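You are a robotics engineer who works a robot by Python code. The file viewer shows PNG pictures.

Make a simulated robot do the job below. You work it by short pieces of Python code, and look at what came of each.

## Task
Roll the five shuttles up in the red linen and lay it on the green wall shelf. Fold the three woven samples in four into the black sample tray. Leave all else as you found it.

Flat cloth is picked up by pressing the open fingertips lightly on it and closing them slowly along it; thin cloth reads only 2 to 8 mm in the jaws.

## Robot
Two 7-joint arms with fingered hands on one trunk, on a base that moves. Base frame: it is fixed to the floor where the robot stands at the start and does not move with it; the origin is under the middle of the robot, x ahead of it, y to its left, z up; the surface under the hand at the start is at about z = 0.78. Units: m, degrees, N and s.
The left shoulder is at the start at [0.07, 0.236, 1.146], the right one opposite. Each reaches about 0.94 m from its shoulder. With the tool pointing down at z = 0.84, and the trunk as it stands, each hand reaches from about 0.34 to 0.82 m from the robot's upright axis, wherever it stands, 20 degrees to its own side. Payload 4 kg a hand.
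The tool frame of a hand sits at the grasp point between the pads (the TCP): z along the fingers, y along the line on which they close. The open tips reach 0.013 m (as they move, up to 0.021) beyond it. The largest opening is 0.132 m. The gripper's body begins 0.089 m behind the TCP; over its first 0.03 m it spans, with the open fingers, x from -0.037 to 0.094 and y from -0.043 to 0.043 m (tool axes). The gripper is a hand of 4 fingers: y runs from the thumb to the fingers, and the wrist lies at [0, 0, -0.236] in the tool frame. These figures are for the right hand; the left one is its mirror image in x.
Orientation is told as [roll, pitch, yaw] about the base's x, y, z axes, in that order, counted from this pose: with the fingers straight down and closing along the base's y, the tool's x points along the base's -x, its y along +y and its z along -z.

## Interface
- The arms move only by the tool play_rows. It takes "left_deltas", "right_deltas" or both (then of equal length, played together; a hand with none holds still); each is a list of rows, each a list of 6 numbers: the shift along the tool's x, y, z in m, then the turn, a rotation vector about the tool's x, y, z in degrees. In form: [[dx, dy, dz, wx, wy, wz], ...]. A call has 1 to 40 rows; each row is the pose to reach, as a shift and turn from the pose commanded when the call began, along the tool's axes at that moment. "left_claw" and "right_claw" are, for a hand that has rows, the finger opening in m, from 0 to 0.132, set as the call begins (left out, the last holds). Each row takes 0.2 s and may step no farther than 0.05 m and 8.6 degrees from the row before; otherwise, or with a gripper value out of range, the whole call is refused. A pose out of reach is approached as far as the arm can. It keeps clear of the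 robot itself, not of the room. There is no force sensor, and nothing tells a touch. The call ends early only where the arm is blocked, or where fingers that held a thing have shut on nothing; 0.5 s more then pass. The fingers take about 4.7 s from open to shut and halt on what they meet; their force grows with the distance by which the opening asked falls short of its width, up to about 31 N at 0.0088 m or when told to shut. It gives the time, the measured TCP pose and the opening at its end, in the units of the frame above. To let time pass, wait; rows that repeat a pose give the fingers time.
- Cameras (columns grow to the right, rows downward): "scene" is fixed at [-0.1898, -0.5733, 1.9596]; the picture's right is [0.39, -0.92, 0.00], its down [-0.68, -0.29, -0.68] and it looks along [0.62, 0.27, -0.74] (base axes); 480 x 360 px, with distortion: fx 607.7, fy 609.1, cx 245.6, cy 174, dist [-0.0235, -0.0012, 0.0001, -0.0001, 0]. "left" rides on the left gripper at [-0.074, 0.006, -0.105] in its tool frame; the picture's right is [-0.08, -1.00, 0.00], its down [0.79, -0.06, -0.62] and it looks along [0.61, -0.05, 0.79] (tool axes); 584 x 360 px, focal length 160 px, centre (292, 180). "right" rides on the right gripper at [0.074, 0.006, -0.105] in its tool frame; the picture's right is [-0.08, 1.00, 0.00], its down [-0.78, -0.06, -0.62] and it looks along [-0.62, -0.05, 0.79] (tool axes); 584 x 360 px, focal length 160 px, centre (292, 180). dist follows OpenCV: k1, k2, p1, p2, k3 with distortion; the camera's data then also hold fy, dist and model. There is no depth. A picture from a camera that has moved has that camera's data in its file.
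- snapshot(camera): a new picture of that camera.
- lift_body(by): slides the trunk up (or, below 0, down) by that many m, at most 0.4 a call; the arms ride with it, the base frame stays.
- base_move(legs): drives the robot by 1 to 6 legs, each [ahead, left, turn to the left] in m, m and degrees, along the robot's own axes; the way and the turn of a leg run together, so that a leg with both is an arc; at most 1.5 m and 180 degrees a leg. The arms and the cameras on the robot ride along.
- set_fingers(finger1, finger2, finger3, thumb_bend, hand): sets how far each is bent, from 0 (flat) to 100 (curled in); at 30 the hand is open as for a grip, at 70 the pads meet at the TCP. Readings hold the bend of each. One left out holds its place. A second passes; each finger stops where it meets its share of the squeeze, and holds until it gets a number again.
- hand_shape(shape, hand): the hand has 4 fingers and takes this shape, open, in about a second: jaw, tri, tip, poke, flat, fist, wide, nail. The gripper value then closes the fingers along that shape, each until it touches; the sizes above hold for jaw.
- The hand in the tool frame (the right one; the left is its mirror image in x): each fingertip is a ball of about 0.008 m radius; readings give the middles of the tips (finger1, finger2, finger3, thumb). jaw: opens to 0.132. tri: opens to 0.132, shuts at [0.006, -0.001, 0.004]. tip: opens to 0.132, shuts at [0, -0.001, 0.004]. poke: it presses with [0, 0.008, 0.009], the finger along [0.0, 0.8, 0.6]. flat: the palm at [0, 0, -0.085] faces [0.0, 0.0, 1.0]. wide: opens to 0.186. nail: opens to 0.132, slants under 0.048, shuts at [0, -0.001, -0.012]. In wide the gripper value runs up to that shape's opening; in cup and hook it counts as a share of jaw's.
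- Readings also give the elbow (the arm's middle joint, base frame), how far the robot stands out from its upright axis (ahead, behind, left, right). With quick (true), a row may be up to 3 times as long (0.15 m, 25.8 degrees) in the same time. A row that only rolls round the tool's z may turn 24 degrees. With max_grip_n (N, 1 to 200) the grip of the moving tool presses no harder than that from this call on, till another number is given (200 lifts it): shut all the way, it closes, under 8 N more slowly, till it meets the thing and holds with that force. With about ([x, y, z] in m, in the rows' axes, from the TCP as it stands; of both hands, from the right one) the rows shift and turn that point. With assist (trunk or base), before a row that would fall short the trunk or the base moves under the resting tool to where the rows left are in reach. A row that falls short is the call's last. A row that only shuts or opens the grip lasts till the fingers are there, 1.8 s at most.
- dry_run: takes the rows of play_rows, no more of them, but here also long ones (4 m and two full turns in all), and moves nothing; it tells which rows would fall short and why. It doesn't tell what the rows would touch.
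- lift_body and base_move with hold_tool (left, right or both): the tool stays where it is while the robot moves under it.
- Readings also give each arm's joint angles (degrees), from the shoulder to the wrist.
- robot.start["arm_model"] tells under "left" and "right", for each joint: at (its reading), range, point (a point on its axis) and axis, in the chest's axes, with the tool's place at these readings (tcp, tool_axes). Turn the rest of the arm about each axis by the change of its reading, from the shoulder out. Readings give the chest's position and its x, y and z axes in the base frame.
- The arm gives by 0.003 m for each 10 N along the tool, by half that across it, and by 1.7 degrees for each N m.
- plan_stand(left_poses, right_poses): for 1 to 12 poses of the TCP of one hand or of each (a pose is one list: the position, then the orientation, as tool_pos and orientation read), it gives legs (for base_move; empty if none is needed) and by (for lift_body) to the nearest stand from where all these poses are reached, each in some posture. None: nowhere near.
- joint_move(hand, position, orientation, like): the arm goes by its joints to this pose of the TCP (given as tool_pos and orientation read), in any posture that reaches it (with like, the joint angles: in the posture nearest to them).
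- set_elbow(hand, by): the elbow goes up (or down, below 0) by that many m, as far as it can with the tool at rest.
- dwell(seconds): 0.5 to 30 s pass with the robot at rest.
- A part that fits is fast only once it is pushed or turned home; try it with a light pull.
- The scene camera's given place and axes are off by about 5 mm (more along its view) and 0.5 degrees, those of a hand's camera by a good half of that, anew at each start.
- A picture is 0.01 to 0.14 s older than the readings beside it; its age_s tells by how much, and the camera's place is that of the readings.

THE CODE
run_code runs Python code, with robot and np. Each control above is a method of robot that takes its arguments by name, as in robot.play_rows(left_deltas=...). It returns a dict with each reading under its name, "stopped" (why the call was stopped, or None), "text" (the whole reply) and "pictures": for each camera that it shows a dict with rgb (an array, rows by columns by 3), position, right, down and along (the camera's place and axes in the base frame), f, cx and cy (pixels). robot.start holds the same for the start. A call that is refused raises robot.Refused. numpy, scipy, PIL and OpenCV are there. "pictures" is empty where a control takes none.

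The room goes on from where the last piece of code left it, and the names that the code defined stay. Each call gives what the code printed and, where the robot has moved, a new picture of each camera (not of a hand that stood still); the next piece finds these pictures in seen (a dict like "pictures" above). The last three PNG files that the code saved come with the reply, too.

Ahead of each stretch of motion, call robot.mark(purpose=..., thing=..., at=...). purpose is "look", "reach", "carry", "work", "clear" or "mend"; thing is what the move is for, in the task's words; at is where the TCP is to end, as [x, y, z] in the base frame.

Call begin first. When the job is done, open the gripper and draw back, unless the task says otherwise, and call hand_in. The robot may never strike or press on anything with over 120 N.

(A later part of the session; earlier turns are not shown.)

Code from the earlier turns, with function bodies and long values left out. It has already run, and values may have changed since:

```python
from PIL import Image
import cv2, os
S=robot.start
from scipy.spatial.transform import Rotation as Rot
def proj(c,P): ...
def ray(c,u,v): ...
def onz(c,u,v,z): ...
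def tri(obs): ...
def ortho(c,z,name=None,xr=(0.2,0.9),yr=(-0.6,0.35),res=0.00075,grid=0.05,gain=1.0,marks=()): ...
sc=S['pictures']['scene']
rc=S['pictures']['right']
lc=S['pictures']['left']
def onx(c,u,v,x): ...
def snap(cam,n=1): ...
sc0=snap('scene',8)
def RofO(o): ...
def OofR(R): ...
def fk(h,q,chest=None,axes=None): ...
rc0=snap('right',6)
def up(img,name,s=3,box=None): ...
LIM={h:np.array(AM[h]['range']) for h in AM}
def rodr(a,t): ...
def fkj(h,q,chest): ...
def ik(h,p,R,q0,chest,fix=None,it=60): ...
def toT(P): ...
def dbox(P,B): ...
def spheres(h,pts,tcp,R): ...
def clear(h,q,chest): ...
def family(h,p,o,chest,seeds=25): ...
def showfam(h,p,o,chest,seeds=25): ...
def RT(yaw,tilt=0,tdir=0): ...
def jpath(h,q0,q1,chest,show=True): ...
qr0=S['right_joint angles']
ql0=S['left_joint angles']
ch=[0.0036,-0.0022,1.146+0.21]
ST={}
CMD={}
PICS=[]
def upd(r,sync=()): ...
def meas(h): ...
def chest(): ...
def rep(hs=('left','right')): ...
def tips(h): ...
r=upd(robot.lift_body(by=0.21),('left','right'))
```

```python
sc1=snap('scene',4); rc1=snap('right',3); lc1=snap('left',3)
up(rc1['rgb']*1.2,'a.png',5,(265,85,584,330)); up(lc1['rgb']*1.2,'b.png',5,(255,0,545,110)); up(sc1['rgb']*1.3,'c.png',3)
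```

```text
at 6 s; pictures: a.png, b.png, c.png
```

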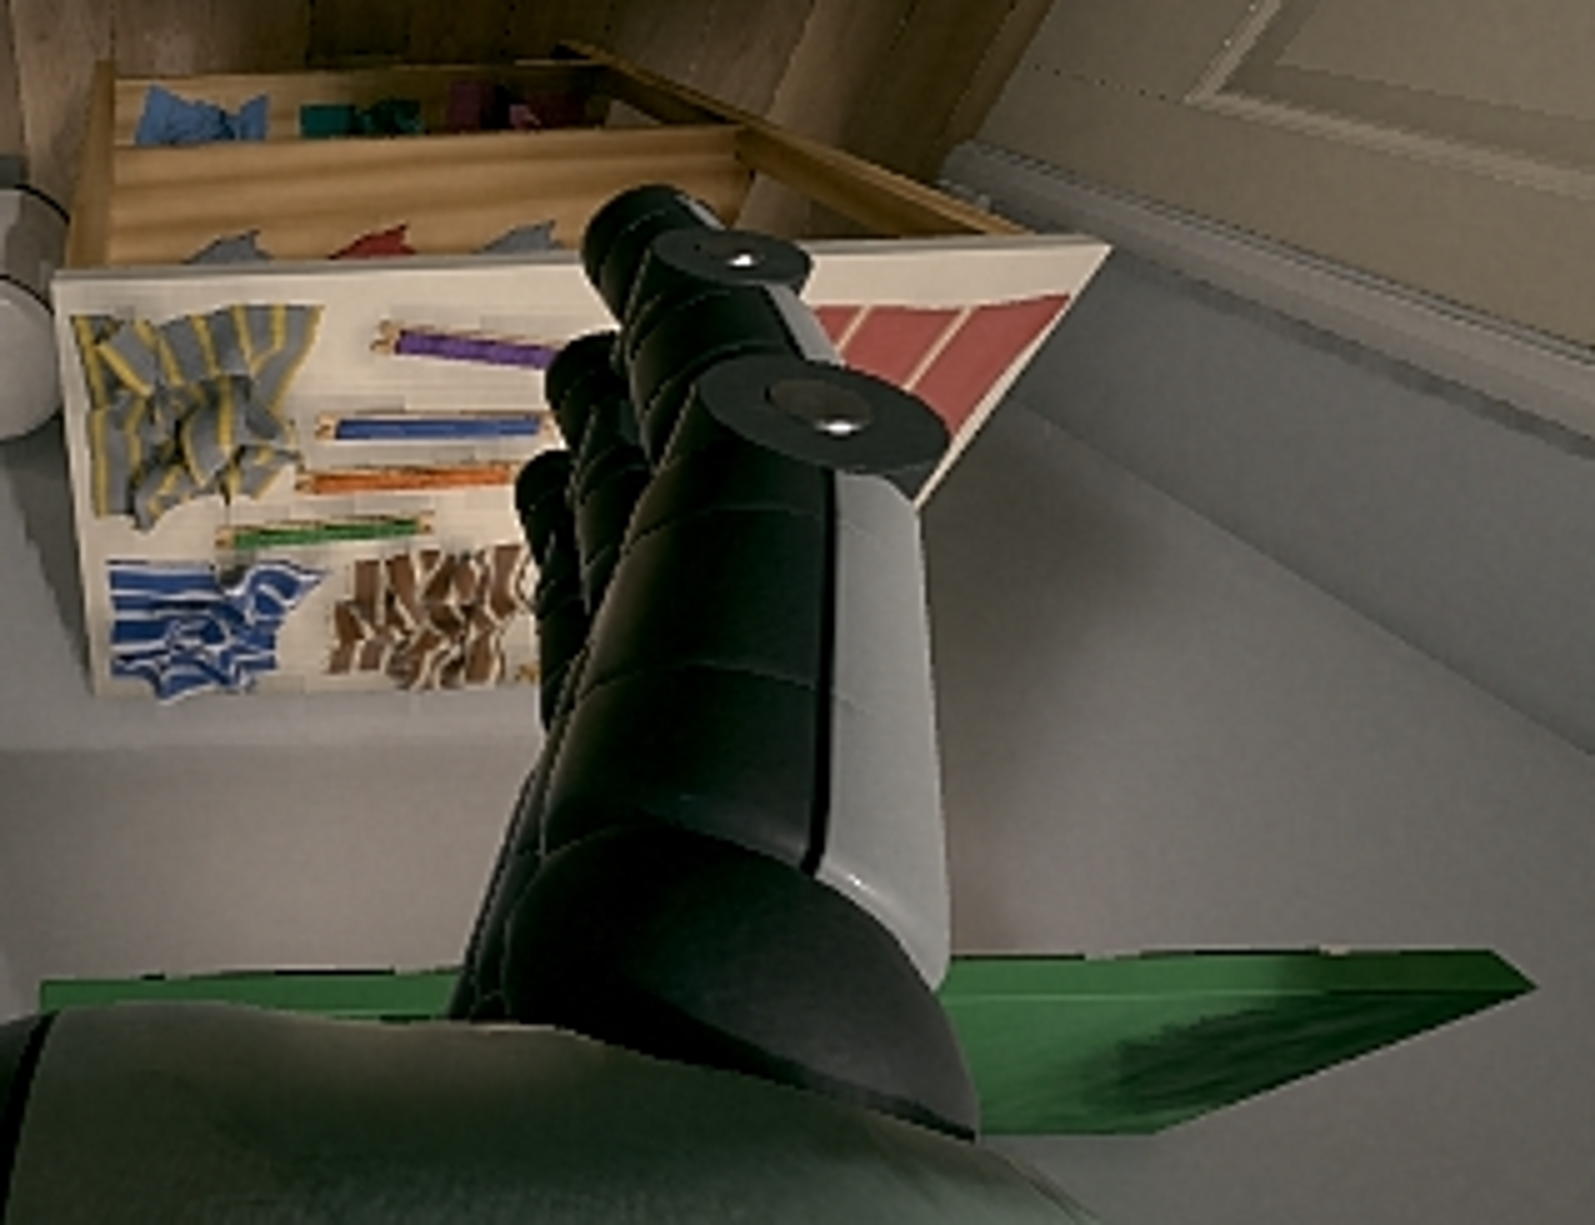

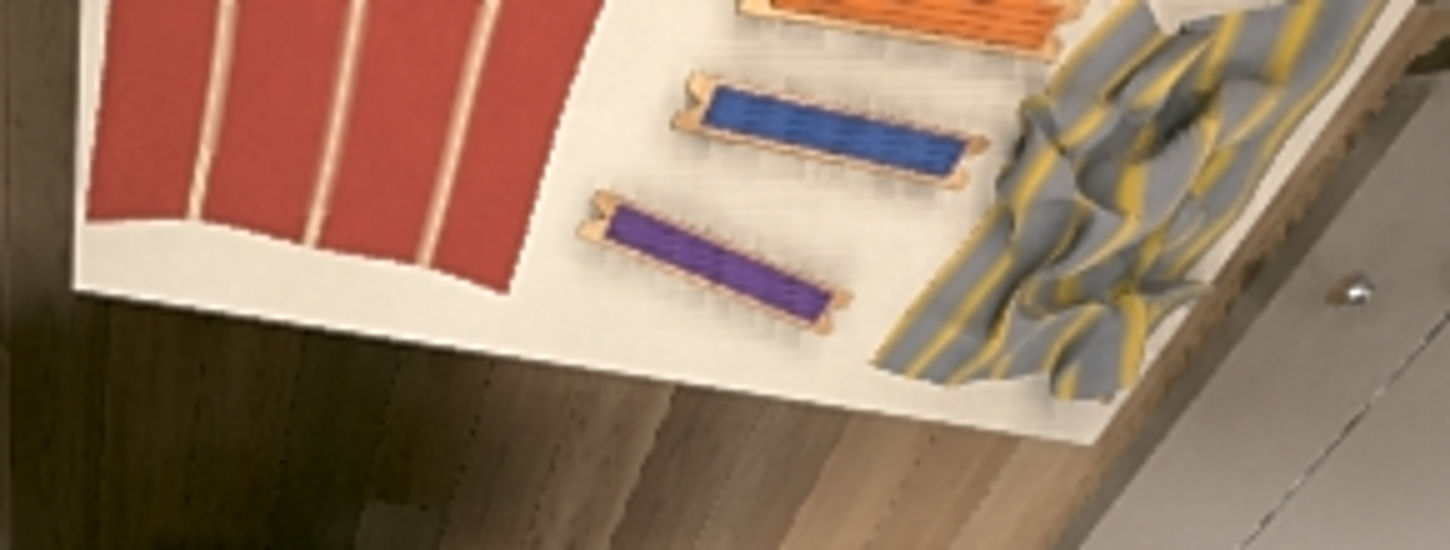

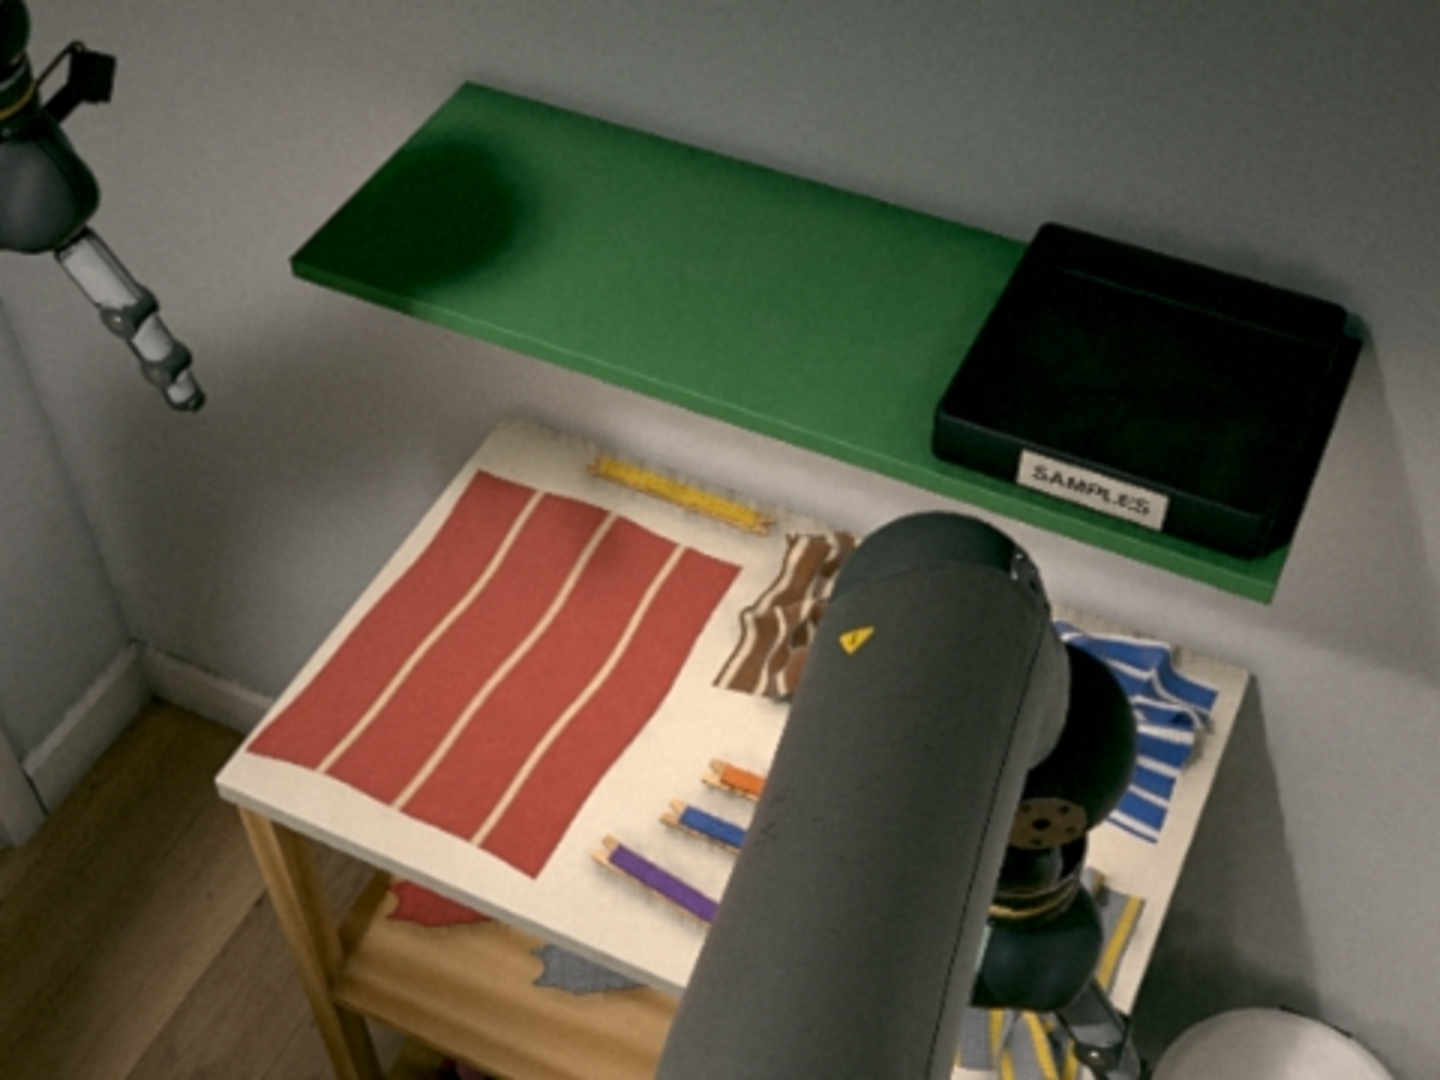

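```python
from scipy.optimize import least_squares
RAW={'s':('scene',sc),'r0':('right',rc),'r1':('right',rc1),'l0':('left',lc),'l1':('left',lc1)}
s_=lambda u,v:('s',u/3,v/3); r0_=lambda u,v:('r0',u/3,v/3); r1_=lambda u,v:('r1',265+u/5,85+v/5); l1_=lambda u,v:('l1',255+u/5,v/5)
OBS={
'tNL':(0,[s_(216,780),r1_(1112,245),l1_(74,289)]),
'tNR':(0,[r0_(729,156),r1_(51,281),l1_(1093,444)]),
'tFR':(0,[s_(1250,672),r0_(826,699),r1_(93,695)]),
'tFL':(0,[s_(508,415),r0_(1508,683)]),
'lNL':(.002,[s_(246,750),r1_(1070,294),l1_(86,220)]),
'lNR':(.002,[s_(535,879),r0_(1603,188),l1_(509,295)]),
'lFL':(.002,[s_(480,470),r0_(1555,637)]),
'gNL':(.002,[r0_(1106,195),r1_(322,306),l1_(874,364)]),
'gNR':(.002,[r0_(757,212),r1_(70,315)]),
'gFR':(.002,[s_(1146,902),r0_(810,513),r1_(96,516)]),
'bNR':(.002,[s_(1157,842),r0_(829,564),r1_(108,561)]),
'bFR':(.002,[s_(1218,690),r0_(841,683)]),
'wNR':(.002,[('s',180+833/7,135+765/7),('r0',240+878/7,50+967/7),r1_(358,561)]),
'st1':(.002,[s_(319,769),l1_(195,219),r1_(962,307)]),
'st2':(.002,[s_(394,807),l1_(312,246),r1_(864,307)]),
'st3':(.002,[s_(473,845),l1_(425,266),r0_(1712,200)]),
'sNLt':(None,[s_(290,259),r1_(1537,987),('l0',131,154)]),
'sNLb':(None,[s_(294,276),r1_(1492,951)]),
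'sFLt':(None,[s_(468,82),r1_(1158,1132)]),
'sNRb':(None,[s_(1270,604),r1_(41,982)]),
}
CAL={'scene':np.zeros(6),'left':np.zeros(6),'right':np.zeros(6)}
def corr(c,cam,v=None):
    v=CAL[cam] if v is None else v
    c=dict(c); A=np.stack([c['right'],c['down'],c['along']],1); A=Rot.from_matrix(A).as_matrix()
    c['position']=np.array(c['position'])+A@v[:3]
    A=A@Rot.from_rotvec(v[3:]).as_matrix(); c['right'],c['down'],c['along']=A[:,0],A[:,1],A[:,2]
    return c
def BA(extra=None):
    names=list(OBS); cams=['scene','left','right']; views=[k for k in RAW if RAW[k][0]!='scene']
    P0=np.array([tri([(RAW[k][1],u,v) for k,u,v in OBS[n][1]])[0] if len(OBS[n][1])>1 else onz(RAW[OBS[n][1][0][0]][1],*OBS[n][1][0][1:],0.78) for n in names])
    def res(x,pr=False):
        cal={c:x[6*i:6*i+6] for i,c in enumerate(cams)}; zt=x[18]; dv=x[19:19+6*len(views)].reshape(-1,6); P=x[19+6*len(views):].reshape(-1,3)
        C={k:corr(c,cam,cal[cam]+(dv[views.index(k)] if k in views else 0)) for k,(cam,c) in RAW.items()}; out=[]
        for n,p in zip(names,P):
            for k,u,v in OBS[n][1]:
                e=proj(C[k],p)-[u,v]; out+=list(e/0.5)
                if pr and np.abs(e).max()>1: print('  res',n,k,e.round(1))
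            if OBS[n][0] is not None: out.append((p[2]-zt-OBS[n][0])/0.001)
        out+=list(cal['scene']/np.array([.005,.005,.01,.009,.009,.009]))
        for c in cams[1:]: out+=list(cal[c]/np.array([.003,.003,.004,.005,.005,.005]))
        out+=list((dv/np.array([.002,.002,.002,.003,.003,.003])).ravel())
        out.append((zt-0.78)/0.005)
        if extra: out+=extra(cal)
        return np.array(out)
    x0=np.r_[np.zeros(18),0.78,np.zeros(6*len(views)),P0.ravel()]
    sol=least_squares(res,x0,loss='soft_l1',x_scale=0.01); x=sol.x; res(x,True)
    for i,c in enumerate(cams): CAL[c]=x[6*i:6*i+6].copy(); print(c,(CAL[c][:3]*1000).round(1),np.degrees(CAL[c][3:]).round(2))
    print('table z',x[18]); P=x[19+6*len(views):].reshape(-1,3)
    return {n:p for n,p in zip(names,P)}
PTS=BA()
for n,p in PTS.items(): print(n,p.round(4))
```

```text
scene [ 0.9  0.4 -4.4] [-0.43  0.1  -0.27]
left [ 0.5 -0.   3.4] [-0.   -0.03  0.08]
right [ 1.1  1.8 -0.8] [0.15 0.19 0.2 ]
table z 0.7791719881139383
tNL [0.3847 0.1101 0.7792]
tNR [ 0.3588 -0.5887  0.7788]
tFR [ 0.8109 -0.6056  0.7792]
tFL [0.8322 0.0925 0.7794]
lNL [0.4178 0.1031 0.781 ]
lNR [ 0.4047 -0.16    0.7807]
lFL [0.7585 0.0809 0.7812]
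gNL [ 0.3886 -0.4053  0.7818]
gNR [ 0.382  -0.5798  0.7813]
gFR [ 0.5677 -0.5823  0.7813]
bNR [ 0.6205 -0.5761  0.7811]
bFR [ 0.7808 -0.5854  0.7812]
wNR [ 0.6367 -0.3597  0.7813]
st1 [0.4241 0.039  0.781 ]
st2 [ 0.4176 -0.0321  0.7813]
st3 [ 0.4135 -0.103   0.7811]
sNLt [0.5954 0.1018 1.1412]
sNLb [0.5952 0.1013 1.126 ]
sFLt [0.8292 0.0902 1.1435]
sNRb [ 0.5703 -0.5959  1.1285]
at 6 s; pictures: none, as the robot has not moved
```

```python
TH=np.radians(-2.05); SH=np.array([[0.5905,-0.60,1.125],[0.84,0.105,1.143]]); TR=np.array([[0.60,-0.59,1.14],[0.84,-0.37,1.185]]); WALL=0.830
def ortho(c,z,name=None,xr=(0.33,0.88),yr=(-0.63,0.17),res=0.0006,grid=0.05,gain=1.0,marks=()):
    xs=xr[1]-res*np.arange(int((xr[1]-xr[0])/res)); ys=yr[1]-res*np.arange(int((yr[1]-yr[0])/res))
    X,Y=np.meshgrid(xs,ys,indexing='ij')
    uv=proj(c,np.stack([X,Y,np.full_like(X,z)],-1)).astype(np.float32)-0.5
    im=cv2.remap(np.clip(np.asarray(c['rgb'],float)*gain,0,255).astype(np.uint8),uv[...,0],uv[...,1],cv2.INTER_CUBIC)
    raw=im.copy()
    if grid:
        ov=im.copy(); gx=np.arange(np.ceil(xr[0]/grid)*grid,xr[1],grid); gy=np.arange(np.ceil(yr[0]/grid)*grid,yr[1],grid)
        for x in gx: r=int(round((xr[1]-x)/res)); cv2.line(ov,(0,r),(im.shape[1],r),(0,255,255),1)
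        for y in gy: r=int(round((yr[1]-y)/res)); cv2.line(ov,(r,0),(r,im.shape[0]),(0,255,255),1)
        im=cv2.addWeighted(ov,0.3,im,0.7,0)
        for x in gx: r=int(round((xr[1]-x)/res)); cv2.putText(im,'%.2f'%x,(2,r-2),0,0.45,(255,255,0),1)
        for y in gy: r=int(round((yr[1]-y)/res)); cv2.putText(im,'%.2f'%y,(r-18,12),0,0.45,(255,255,0),1)
    for m in marks: cv2.drawMarker(im,(int(round((yr[1]-m[1])/res)),int(round((xr[1]-m[0])/res))),(255,0,255),cv2.MARKER_CROSS,12,1)
    if name: Image.fromarray(im).save(name)
    return im
def cam(n,k=2): return corr(snap(n,k),n)
scC=corr(sc0,'scene'); r0C=corr(rc0,'right'); r1C=corr(rc1,'right'); l1C=corr(lc1,'left')
ortho(scC,0.787,'a.png',gain=1.25); ortho(r0C,0.787,'b.png',gain=1.2)
# purple: wood tips and yarn corners in two views
R0p=lambda u,v:(r0C,335+u/8,55+v/8); L1p=lambda u,v:(l1C,255+u/5,v/5)
for n,a,b in [('tip NR',R0p(478,150),L1p(829,331)),('tip FR',R0p(430,272),L1p(852,296)),('tip NL',R0p(1340,275),L1p(578,232)),('tip FL',R0p(1265,380),L1p(597,192)),
  ('yarn NR',R0p(558,180),L1p(814,322)),('yarn FR',R0p(520,268),L1p(835,293)),('yarn NL',R0p(1283,292),L1p(603,236)),('yarn FL',R0p(1215,373),L1p(617,203))]:
    p,e=tri([a,b]); print(n,p.round(4),np.round(e,4))
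ch=chest(); bx=ST['robot x, y, heading'][0]
qR,ok=ik('right',np.array([0.43+bx,-0.29,0.865]),RT(-98),[0,0,0,105,0,-105,0],ch); print(ok,qR.round(0)); jpath('right',ST['right_joint angles'],qR,ch)
qL,ok=ik('left',np.array([0.45+bx,0.22,0.88]),RT(-90,8),[0,0,0,105,0,-105,0],ch); print(ok,qL.round(0)); P=jpath('left',ST['left_joint angles'],qL,ch)
```

```text
tip NR [ 0.4024 -0.3651  0.7865] [0.0014 0.0014]
tip FR [ 0.4214 -0.3686  0.7873] [0.0004 0.0004]
tip NL [ 0.4362 -0.1884  0.7868] [0.0008 0.0008]
tip FL [ 0.4545 -0.1918  0.7886] [0.0005 0.0005]
yarn NR [ 0.407  -0.3506  0.7904] [0.0004 0.0004]
yarn FR [ 0.4214 -0.354   0.7923] [0.0007 0.0007]
yarn NL [ 0.4364 -0.2023  0.7912] [0.0002 0.0002]
yarn FL [ 0.4512 -0.2048  0.7903] [0.0001 0.0001]
True [  -3.    0.    8.  113.    2. -110.   -2.]
  0.0 [ 0.202 -0.525  1.183] z [ 0.01 -0.01 -1.  ] elb [-0.09 -0.52  1.55] [0.346 0.565] 0.372
  0.1 [ 0.247 -0.532  1.132] z [ 0.22  0.02 -0.97] elb [-0.11 -0.56  1.48] [0.308 0.539] 0.325
  0.2 [ 0.292 -0.529  1.095] z [ 0.43  0.03 -0.9 ] elb [-0.12 -0.58  1.41] [0.275 0.513] 0.281
  0.3 [ 0.331 -0.526  1.07 ] z [ 0.61 -0.   -0.79] elb [-0.14 -0.58  1.34] [0.25 0.49] 0.247
  0.4 [ 0.357 -0.525  1.051] z [ 0.72 -0.09 -0.69] elb [-0.15 -0.57  1.27] [0.235 0.474] 0.227
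  0.5 [ 0.366 -0.527  1.03 ] z [ 0.76 -0.21 -0.62] elb [-0.15 -0.55  1.2 ] [0.232 0.469] 0.226
  0.6 [ 0.356 -0.524  1.001] z [ 0.71 -0.34 -0.62] elb [-0.16 -0.51  1.14] [0.244 0.475] 0.249
  0.7 [ 0.328 -0.506  0.961] z [ 0.59 -0.42 -0.69] elb [-0.16 -0.45  1.08] [0.27  0.493] 0.294
  0.8 [ 0.288 -0.463  0.917] z [ 0.41 -0.4  -0.82] elb [-0.16 -0.39  1.04] [0.306 0.519] 0.354
  0.9 [ 0.241 -0.39   0.88 ] z [ 0.21 -0.26 -0.94] elb [-0.16 -0.32  1.02] [0.337 0.55 ] 0.416
  1.0 [ 0.193 -0.29   0.865] z [ 0.  0. -1.] elb [-0.15 -0.24  1.01] [0.343 0.582] 0.467
True [  -5.    1.   -3.  117.    0. -104.    3.]
  0.0 [0.323 0.037 1.308] z [ 0.01 -0.   -1.  ] elb [0.07 0.22 1.61] [0.314 0.409] 0.315
  0.1 [ 0.311 -0.06   1.211] z [ 0.   -0.13 -0.99] elb [0.13 0.22 1.55] [0.246 0.418] 0.286
  0.2 [ 0.27  -0.172  1.16 ] z [-0.02 -0.38 -0.93] elb [0.16 0.21 1.48] [0.241 0.453] 0.314
  0.3 [ 0.228 -0.272  1.166] z [-0.02 -0.66 -0.75] elb [0.18 0.21 1.4 ] [0.27  0.494] 0.353
  0.4 [ 0.219 -0.335  1.218] z [ 0.05 -0.87 -0.5 ] elb [0.18 0.21 1.32] [0.297 0.522] 0.368
  0.5 [ 0.259 -0.339  1.276] z [ 0.25 -0.93 -0.25] elb [0.16 0.21 1.24] [0.306 0.529] 0.346
  0.6 [ 0.336 -0.28   1.292] z [ 0.53 -0.83 -0.15] elb [0.13 0.22 1.16] [0.292 0.489] 0.286
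  0.7 [ 0.408 -0.169  1.238] z [ 0.75 -0.6  -0.26] elb [0.07 0.22 1.1 ] [0.228 0.441] 0.201
  0.8 [ 0.425 -0.031  1.123] z [ 0.78 -0.33 -0.53] elb [0.   0.23 1.05] [0.192 0.43 ] 0.165
  0.9 [0.358 0.107 0.987] z [ 0.55 -0.1  -0.83] elb [-0.08  0.23  1.02] [0.249 0.481] 0.274
  1.0 [0.213 0.22  0.88 ] z [ 0.14 -0.   -0.99] elb [-0.16  0.24  1.01] [0.387 0.593] 0.471
at 6 s; pictures: a.png, b.png
```

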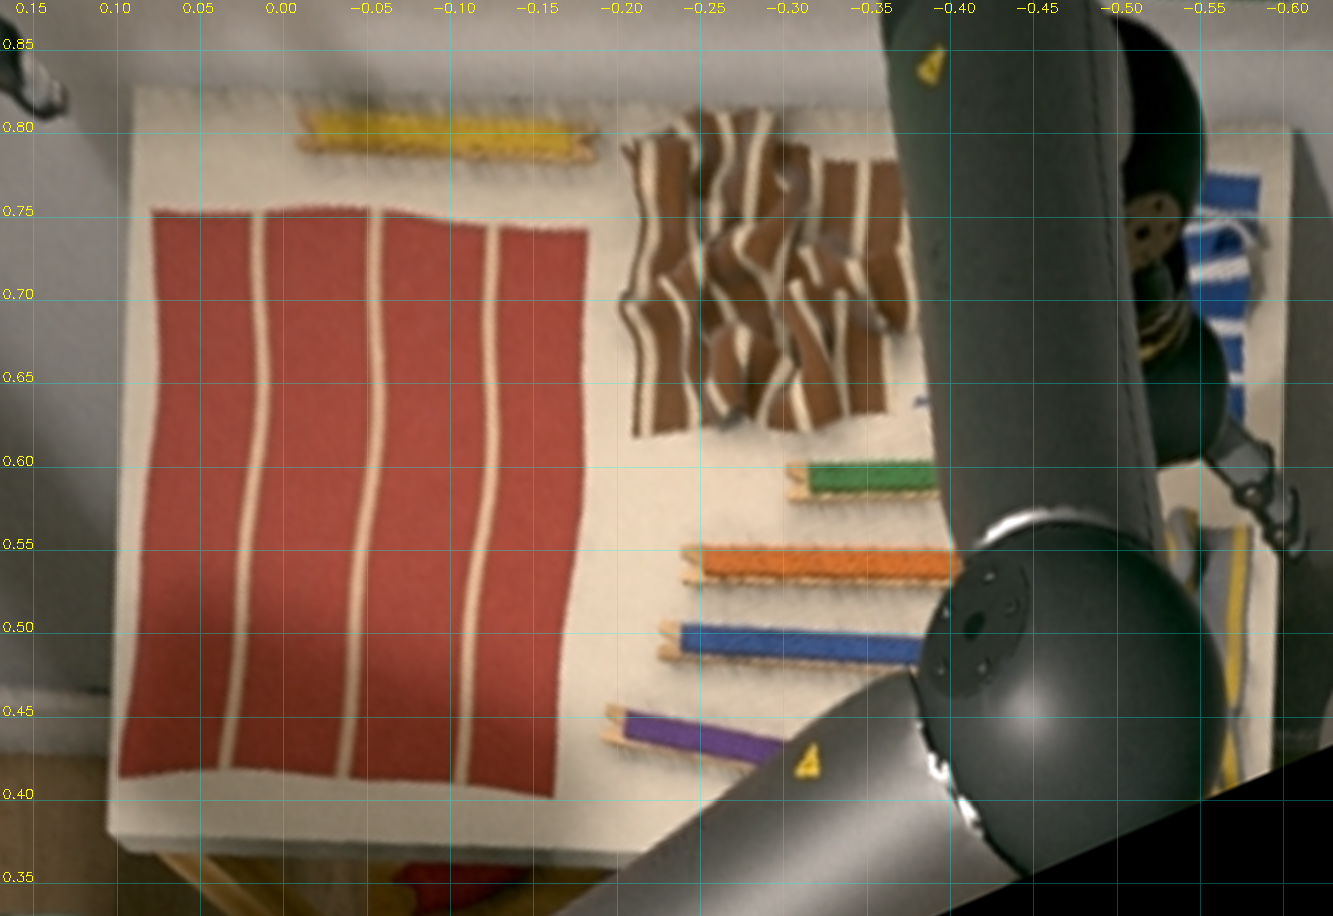

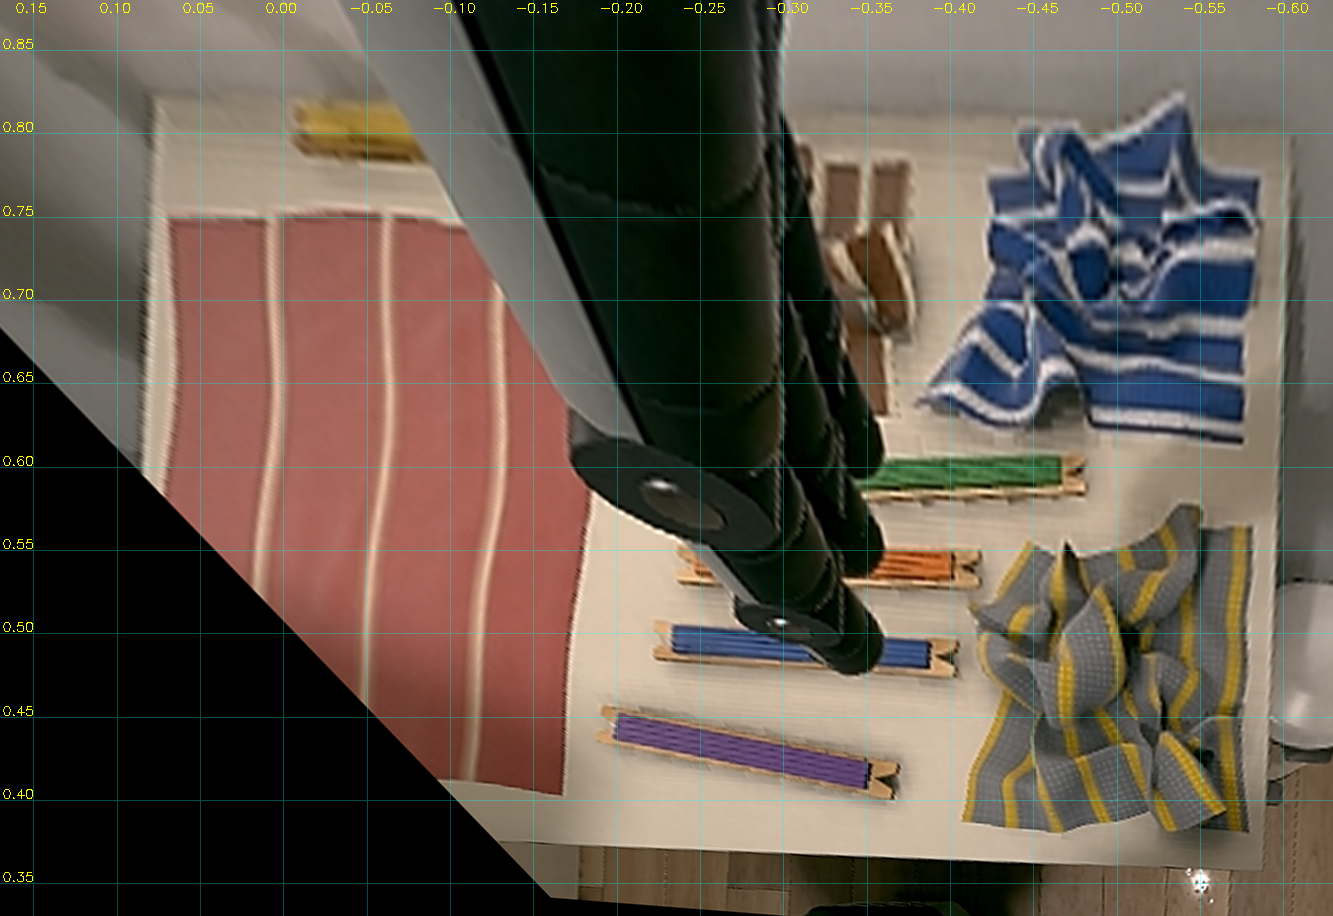

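```python
def jmove(h,p,R,like):
    r=upd(robot.joint_move(hand=h,position=[float(x) for x in p],orientation=[float(x) for x in OofR(R)],like=[float(x) for x in like]))
    CMD[h]=(np.array(p,float),R.copy()); return r
pR=np.array([0.425+bx,-0.262,0.865]); RR=RT(-100.7)
qR,ok=ik('right',pR,RR,[0,0,0,105,0,-105,0],ch); print(ok,qR.round(0))
robot.mark(purpose='reach',thing='purple shuttle',at=[0.429,-0.278,0.80])
r=jmove('right',pR,RR,qR); rep()
# left: one via posture
q0=np.array(ST['left_joint angles']); ch=chest()
def dev(qa,qb):
    P=np.array([fkj('left',qa+(qb-qa)*s,ch)[1] for s in np.linspace(0,1,9)]); a,b=P[0],P[-1]; d=b-a
    t=np.clip((P-a)@d/(d@d),0,1); return np.linalg.norm(P-a-t[:,None]*d,axis=1).max(),min(a[2],b[2])-P[:,2].min(),np.linalg.norm(np.diff(P,axis=0),axis=1).sum(),P
from scipy.optimize import minimize
def cost(qm):
    d1=dev(q0,qm); d2=dev(qm,qL)
    return d1[2]+d2[2]+20*max(0,d1[0]-0.15)**1+20*max(0,d2[0]-0.15)+20*max(0,d1[1]-0.03)+20*max(0,d2[1]-0.03)+0.002*(np.abs(qm-q0).max()+np.abs(qL-qm).max())+0.001*np.linalg.norm(qm-(q0+qL)/2)
so=minimize(cost,(q0+qL)/2,method='Powell',bounds=[(a+8,b-8) for a,b in LIM['left']],options=dict(maxfev=2500)); qm=so.x
print(qm.round(0),dev(q0,qm)[:3],dev(qm,qL)[:3]); jpath('left',q0,qm,ch); P=jpath('left',qm,qL,ch)
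```

```text
True [  -5.    1.    3.  114.    4. -110.    5.]
left p [0.3252 0.0375 1.3048] o [0.0, 0.0, 0.5] err [-0.6  0.8  1. ] [ 0.  -0.1 -0. ] w 0.1319 q [ 140    2 -127   77  -70   56 -112] clr [0.314 0.41 ]
right p [ 0.1882 -0.2622  0.8651] o [0.0, 0.0, -100.7] err [ 0.6 -0.2  0.1] [0. 0. 0.] w 0.1319 q [  -5    1    3  115    4 -110    5] clr [0.351 0.589]
t 11.3 base [-0.2374, -0.0023, 0.1] chest [-0.2311, -0.0012, 1.3557]
[ 52.  40. -59. 118. -56. -59. -55.] (np.float64(0.13810695829675002), np.float64(0.0), np.float64(0.40004269214680926)) (np.float64(0.04160894456150896), np.float64(0.0), np.float64(0.3849791271960957))
  0.0 [0.322 0.037 1.308] z [ 0. -0. -1.] elb [0.07 0.22 1.61] [0.314 0.41 ] 0.316
  0.1 [0.327 0.021 1.245] z [ 0.01 -0.04 -1.  ] elb [0.11 0.24 1.58] [0.262 0.405] 0.283
  0.2 [ 0.328 -0.     1.192] z [ 0.03 -0.11 -0.99] elb [0.13 0.26 1.53] [0.227 0.407] 0.267
  0.3 [ 0.326 -0.023  1.151] z [ 0.07 -0.2  -0.98] elb [0.15 0.29 1.49] [0.207 0.413] 0.263
  0.4 [ 0.326 -0.043  1.121] z [ 0.13 -0.3  -0.95] elb [0.17 0.31 1.44] [0.2   0.422] 0.263
  0.5 [ 0.329 -0.056  1.101] z [ 0.2  -0.38 -0.9 ] elb [0.17 0.33 1.39] [0.2   0.431] 0.26
  0.6 [ 0.337 -0.058  1.089] z [ 0.3  -0.44 -0.84] elb [0.16 0.35 1.34] [0.204 0.44 ] 0.254
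  0.7 [ 0.35  -0.046  1.082] z [ 0.42 -0.46 -0.78] elb [0.15 0.37 1.3 ] [0.213 0.451] 0.243
  0.8 [ 0.363 -0.018  1.076] z [ 0.54 -0.43 -0.72] elb [0.13 0.4  1.26] [0.226 0.466] 0.232
  0.9 [0.374 0.027 1.07 ] z [ 0.65 -0.34 -0.67] elb [0.1  0.42 1.22] [0.232 0.471] 0.224
  1.0 [0.379 0.086 1.064] z [ 0.75 -0.2  -0.63] elb [0.07 0.44 1.19] [0.238 0.477] 0.223
  0.0 [0.379 0.086 1.064] z [ 0.75 -0.2  -0.63] elb [0.07 0.44 1.19] [0.238 0.477] 0.223
  0.1 [0.385 0.064 1.078] z [ 0.78 -0.22 -0.59] elb [0.06 0.42 1.16] [0.234 0.473] 0.213
  0.2 [0.39  0.056 1.088] z [ 0.8  -0.2  -0.56] elb [0.05 0.4  1.14] [0.23 0.47] 0.206
  0.3 [0.394 0.06  1.091] z [ 0.81 -0.17 -0.56] elb [0.04 0.38 1.11] [0.228 0.467] 0.202
  0.4 [0.394 0.074 1.085] z [ 0.81 -0.11 -0.58] elb [0.02 0.36 1.08] [0.227 0.466] 0.203
  0.5 [0.389 0.096 1.068] z [ 0.77 -0.05 -0.63] elb [-0.01  0.34  1.06] [0.229 0.469] 0.213
  0.6 [0.376 0.124 1.041] z [ 0.71  0.   -0.71] elb [-0.03  0.32  1.04] [0.239 0.477] 0.235
  0.7 [0.353 0.153 1.005] z [ 0.61  0.04 -0.79] elb [-0.06  0.3   1.03] [0.259 0.492] 0.275
  0.8 [0.318 0.18  0.964] z [ 0.47  0.06 -0.88] elb [-0.1   0.28  1.02] [0.294 0.516] 0.331
  0.9 [0.271 0.204 0.921] z [ 0.31  0.05 -0.95] elb [-0.13  0.26  1.01] [0.341 0.55 ] 0.398
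  1.0 [0.212 0.222 0.88 ] z [ 0.14 -0.   -0.99] elb [-0.16  0.24  1.01] [0.388 0.594] 0.473
at 11 s; pictures: scene, right
```

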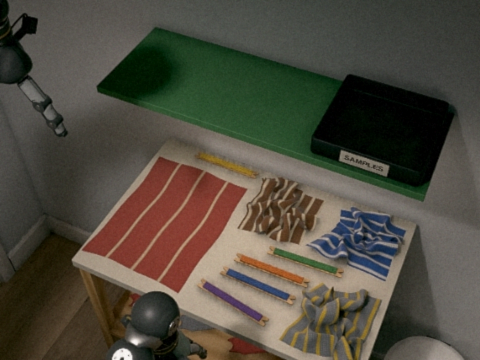

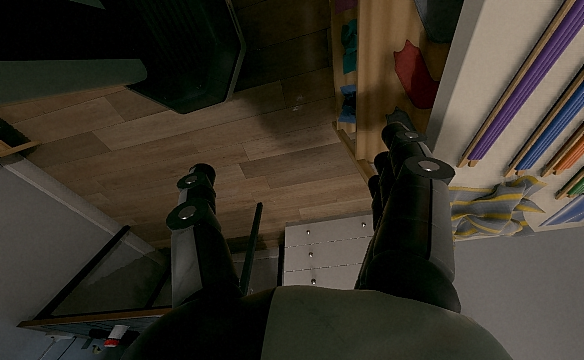

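```python
sc2=cam('scene',8); ortho(sc2,0.782,'a.png',gain=1.25)
ch=chest()
for yaw in (-90,-135,180,150,0):
    q=np.array([0,0,0,105,0,-105,0.])
    for y_ in np.linspace(-90,yaw if yaw<=0 else yaw-360,6): q,ok=ik('left',np.array([0.44+bx,0.20,0.87]),RT(y_,5),q,ch,fix=4)
    print('left',yaw,ok,q.round(0))
for yaw in (-90,-45,0):
    q=np.array([0,0,0,105,0,-105,0.])
    for y_ in np.linspace(-90,yaw,6): q,ok=ik('right',np.array([0.44+bx,-0.2,0.87]),RT(y_,5),q,ch,fix=4)
    print('right',yaw,ok,q.round(0))
```

```text
left -90 True [  -5.    1.   -6.  116.    0. -106.    6.]
left -135 True [  -5.    1.   -6.  116.    0. -106.  -39.]
left 180 True [  -5.    1.   -6.  116.    0. -106.  -84.]
left 150 True [  -5.    1.   -6.  116.    0. -106. -114.]
left 0 True [  -5.    1.   -6.  116.    0. -106.   96.]
right -90 True [  -5.    1.   -6.  116.    0. -106.    6.]
right -45 True [  -5.    1.   -6.  116.    0. -106.  -39.]
right 0 True [  -5.    1.   -6.  116.    0. -106.  -84.]
at 11 s; pictures: a.png
```

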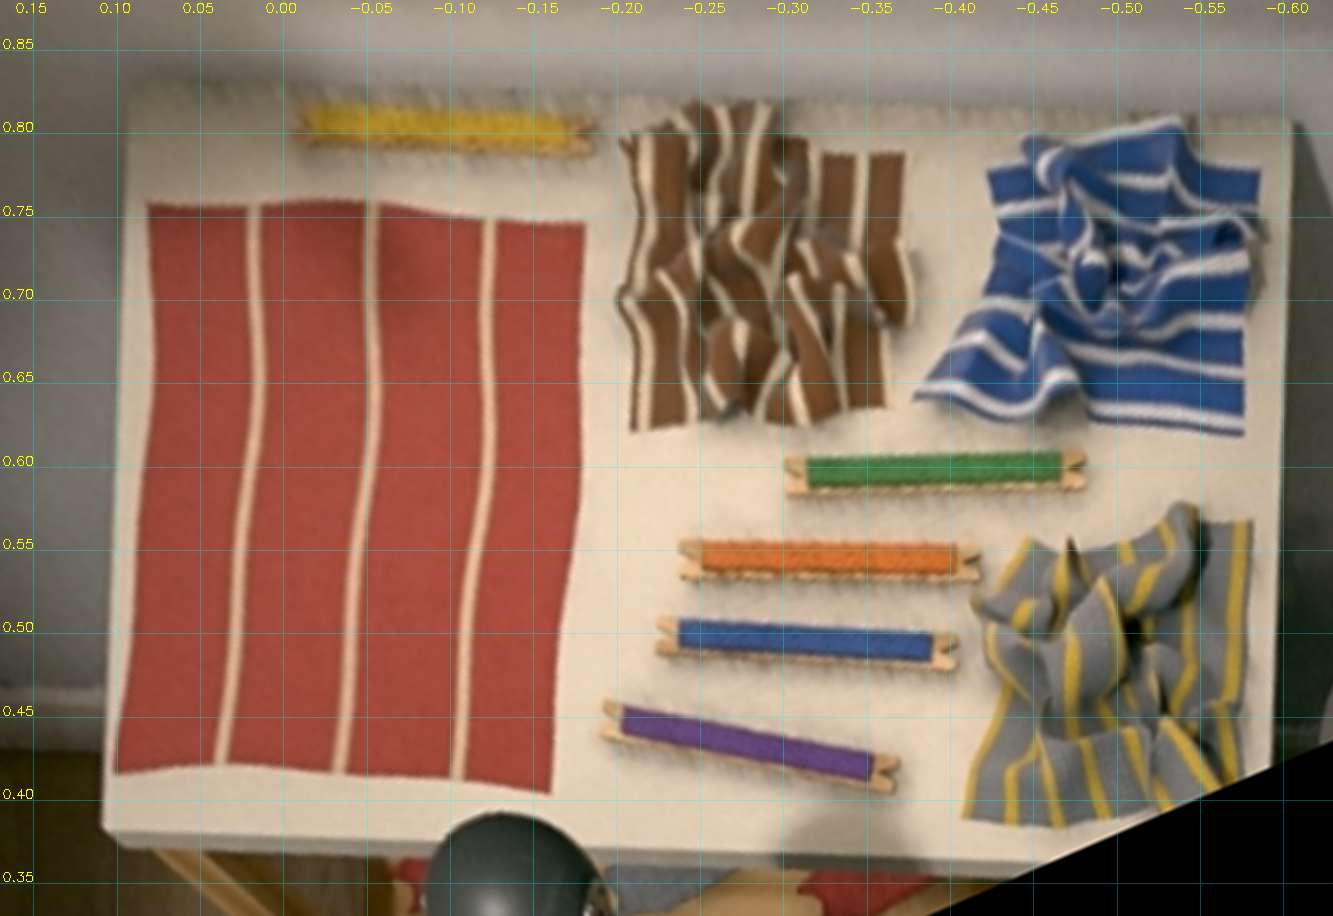

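```python
qm=np.array([52,40,-59,118,-56,-59,-111.]); _,pm,Rm,_=fkj('left',qm,ch)
pL=np.array([0.44+bx,0.215,0.875]); RL=RT(155,5)
qL,ok=ik('left',pL,RL,[-5,1,-6,116,0,-106,-110],ch,fix=4); print(ok,qL.round(0))
robot.mark(purpose='reach',thing='red linen',at=[0.44,0.20,0.875])
jmove('left',pm,Rm,qm); rep(['left'])
if np.abs(np.array(ST['left_joint angles'])-qm).max()<30:
    jmove('left',pL,RL,qL); rep(['left'])
if ST['left_joint angles'][5]<-90:
    robot.mark(purpose='reach',thing='purple shuttle',at=[0.429,-0.278,0.865])
    upd(robot.base_move(legs=[[0.24,-0.016,0]]),('left','right')); rep()
```

```text
True [  -5.    1.   -4.  116.    0. -107. -111.]
left p [0.3817 0.088  1.0701] o [-42.5, -32.2, 44.8] err [0.3 0.  0.2] [ 0.1  0.1 -0.2] w 0.1319 q [  53   40  -59  118  -56  -59 -110] clr [0.238 0.472]
t 15.8 base [-0.2374, -0.0023, 0.1] chest [-0.2312, -0.0002, 1.3565]
left p [0.2028 0.2144 0.8754] o [-2.2, 4.3, 155.1] err [ 0.2 -0.6  0.4] [0.2 0.2 0.2] w 0.1319 q [  -5    0   -3  117   -2 -107 -110] clr [0.386 0.599]
t 18.6 base [-0.2374, -0.0023, 0.1] chest [-0.2321, -0.0003, 1.3563]
left p [0.4413 0.1995 0.8754] o [-2.2, 4.3, 155.1] err [0. 0. 0.] [0. 0. 0.] w 0.1319 q [  -5    0   -3  117   -2 -107 -110] clr [0.156 0.359]
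right p [ 0.4272 -0.2768  0.8651] o [-0.1, 0.0, -100.6] err [0. 0. 0.] [0. 0. 0.] w 0.1319 q [  -5    1    3  115    4 -110    5] clr [0.113 0.35 ]
t 21.0 base [0.0053, -0.0178, 0.1] chest [0.0068, -0.0163, 1.3563]
at 21 s; pictures: scene, right, left
```

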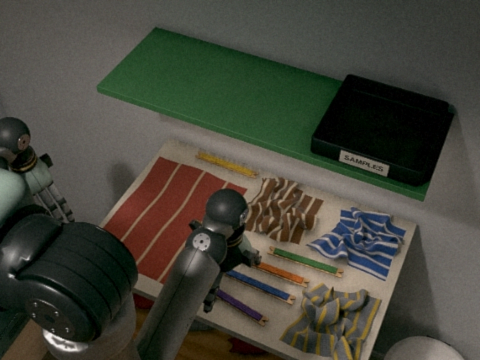

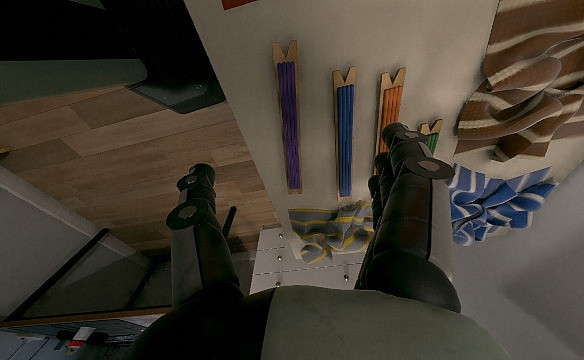

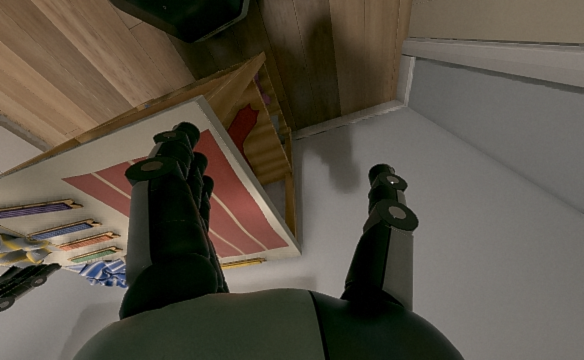

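```python
r2=cam('right',3); l2=cam('left',3)
ortho(r2,0.787,'a.png',xr=(0.36,0.66),yr=(-0.50,-0.13),res=0.0003,grid=0.01*2,gain=1.6)
up(l2['rgb']*1.4,'b.png',5,(0,80,320,310))
up(r2['rgb']*1.7,'c.png',5,(215,0,460,230))
```

```text
at 21 s; pictures: a.png, b.png, c.png
```

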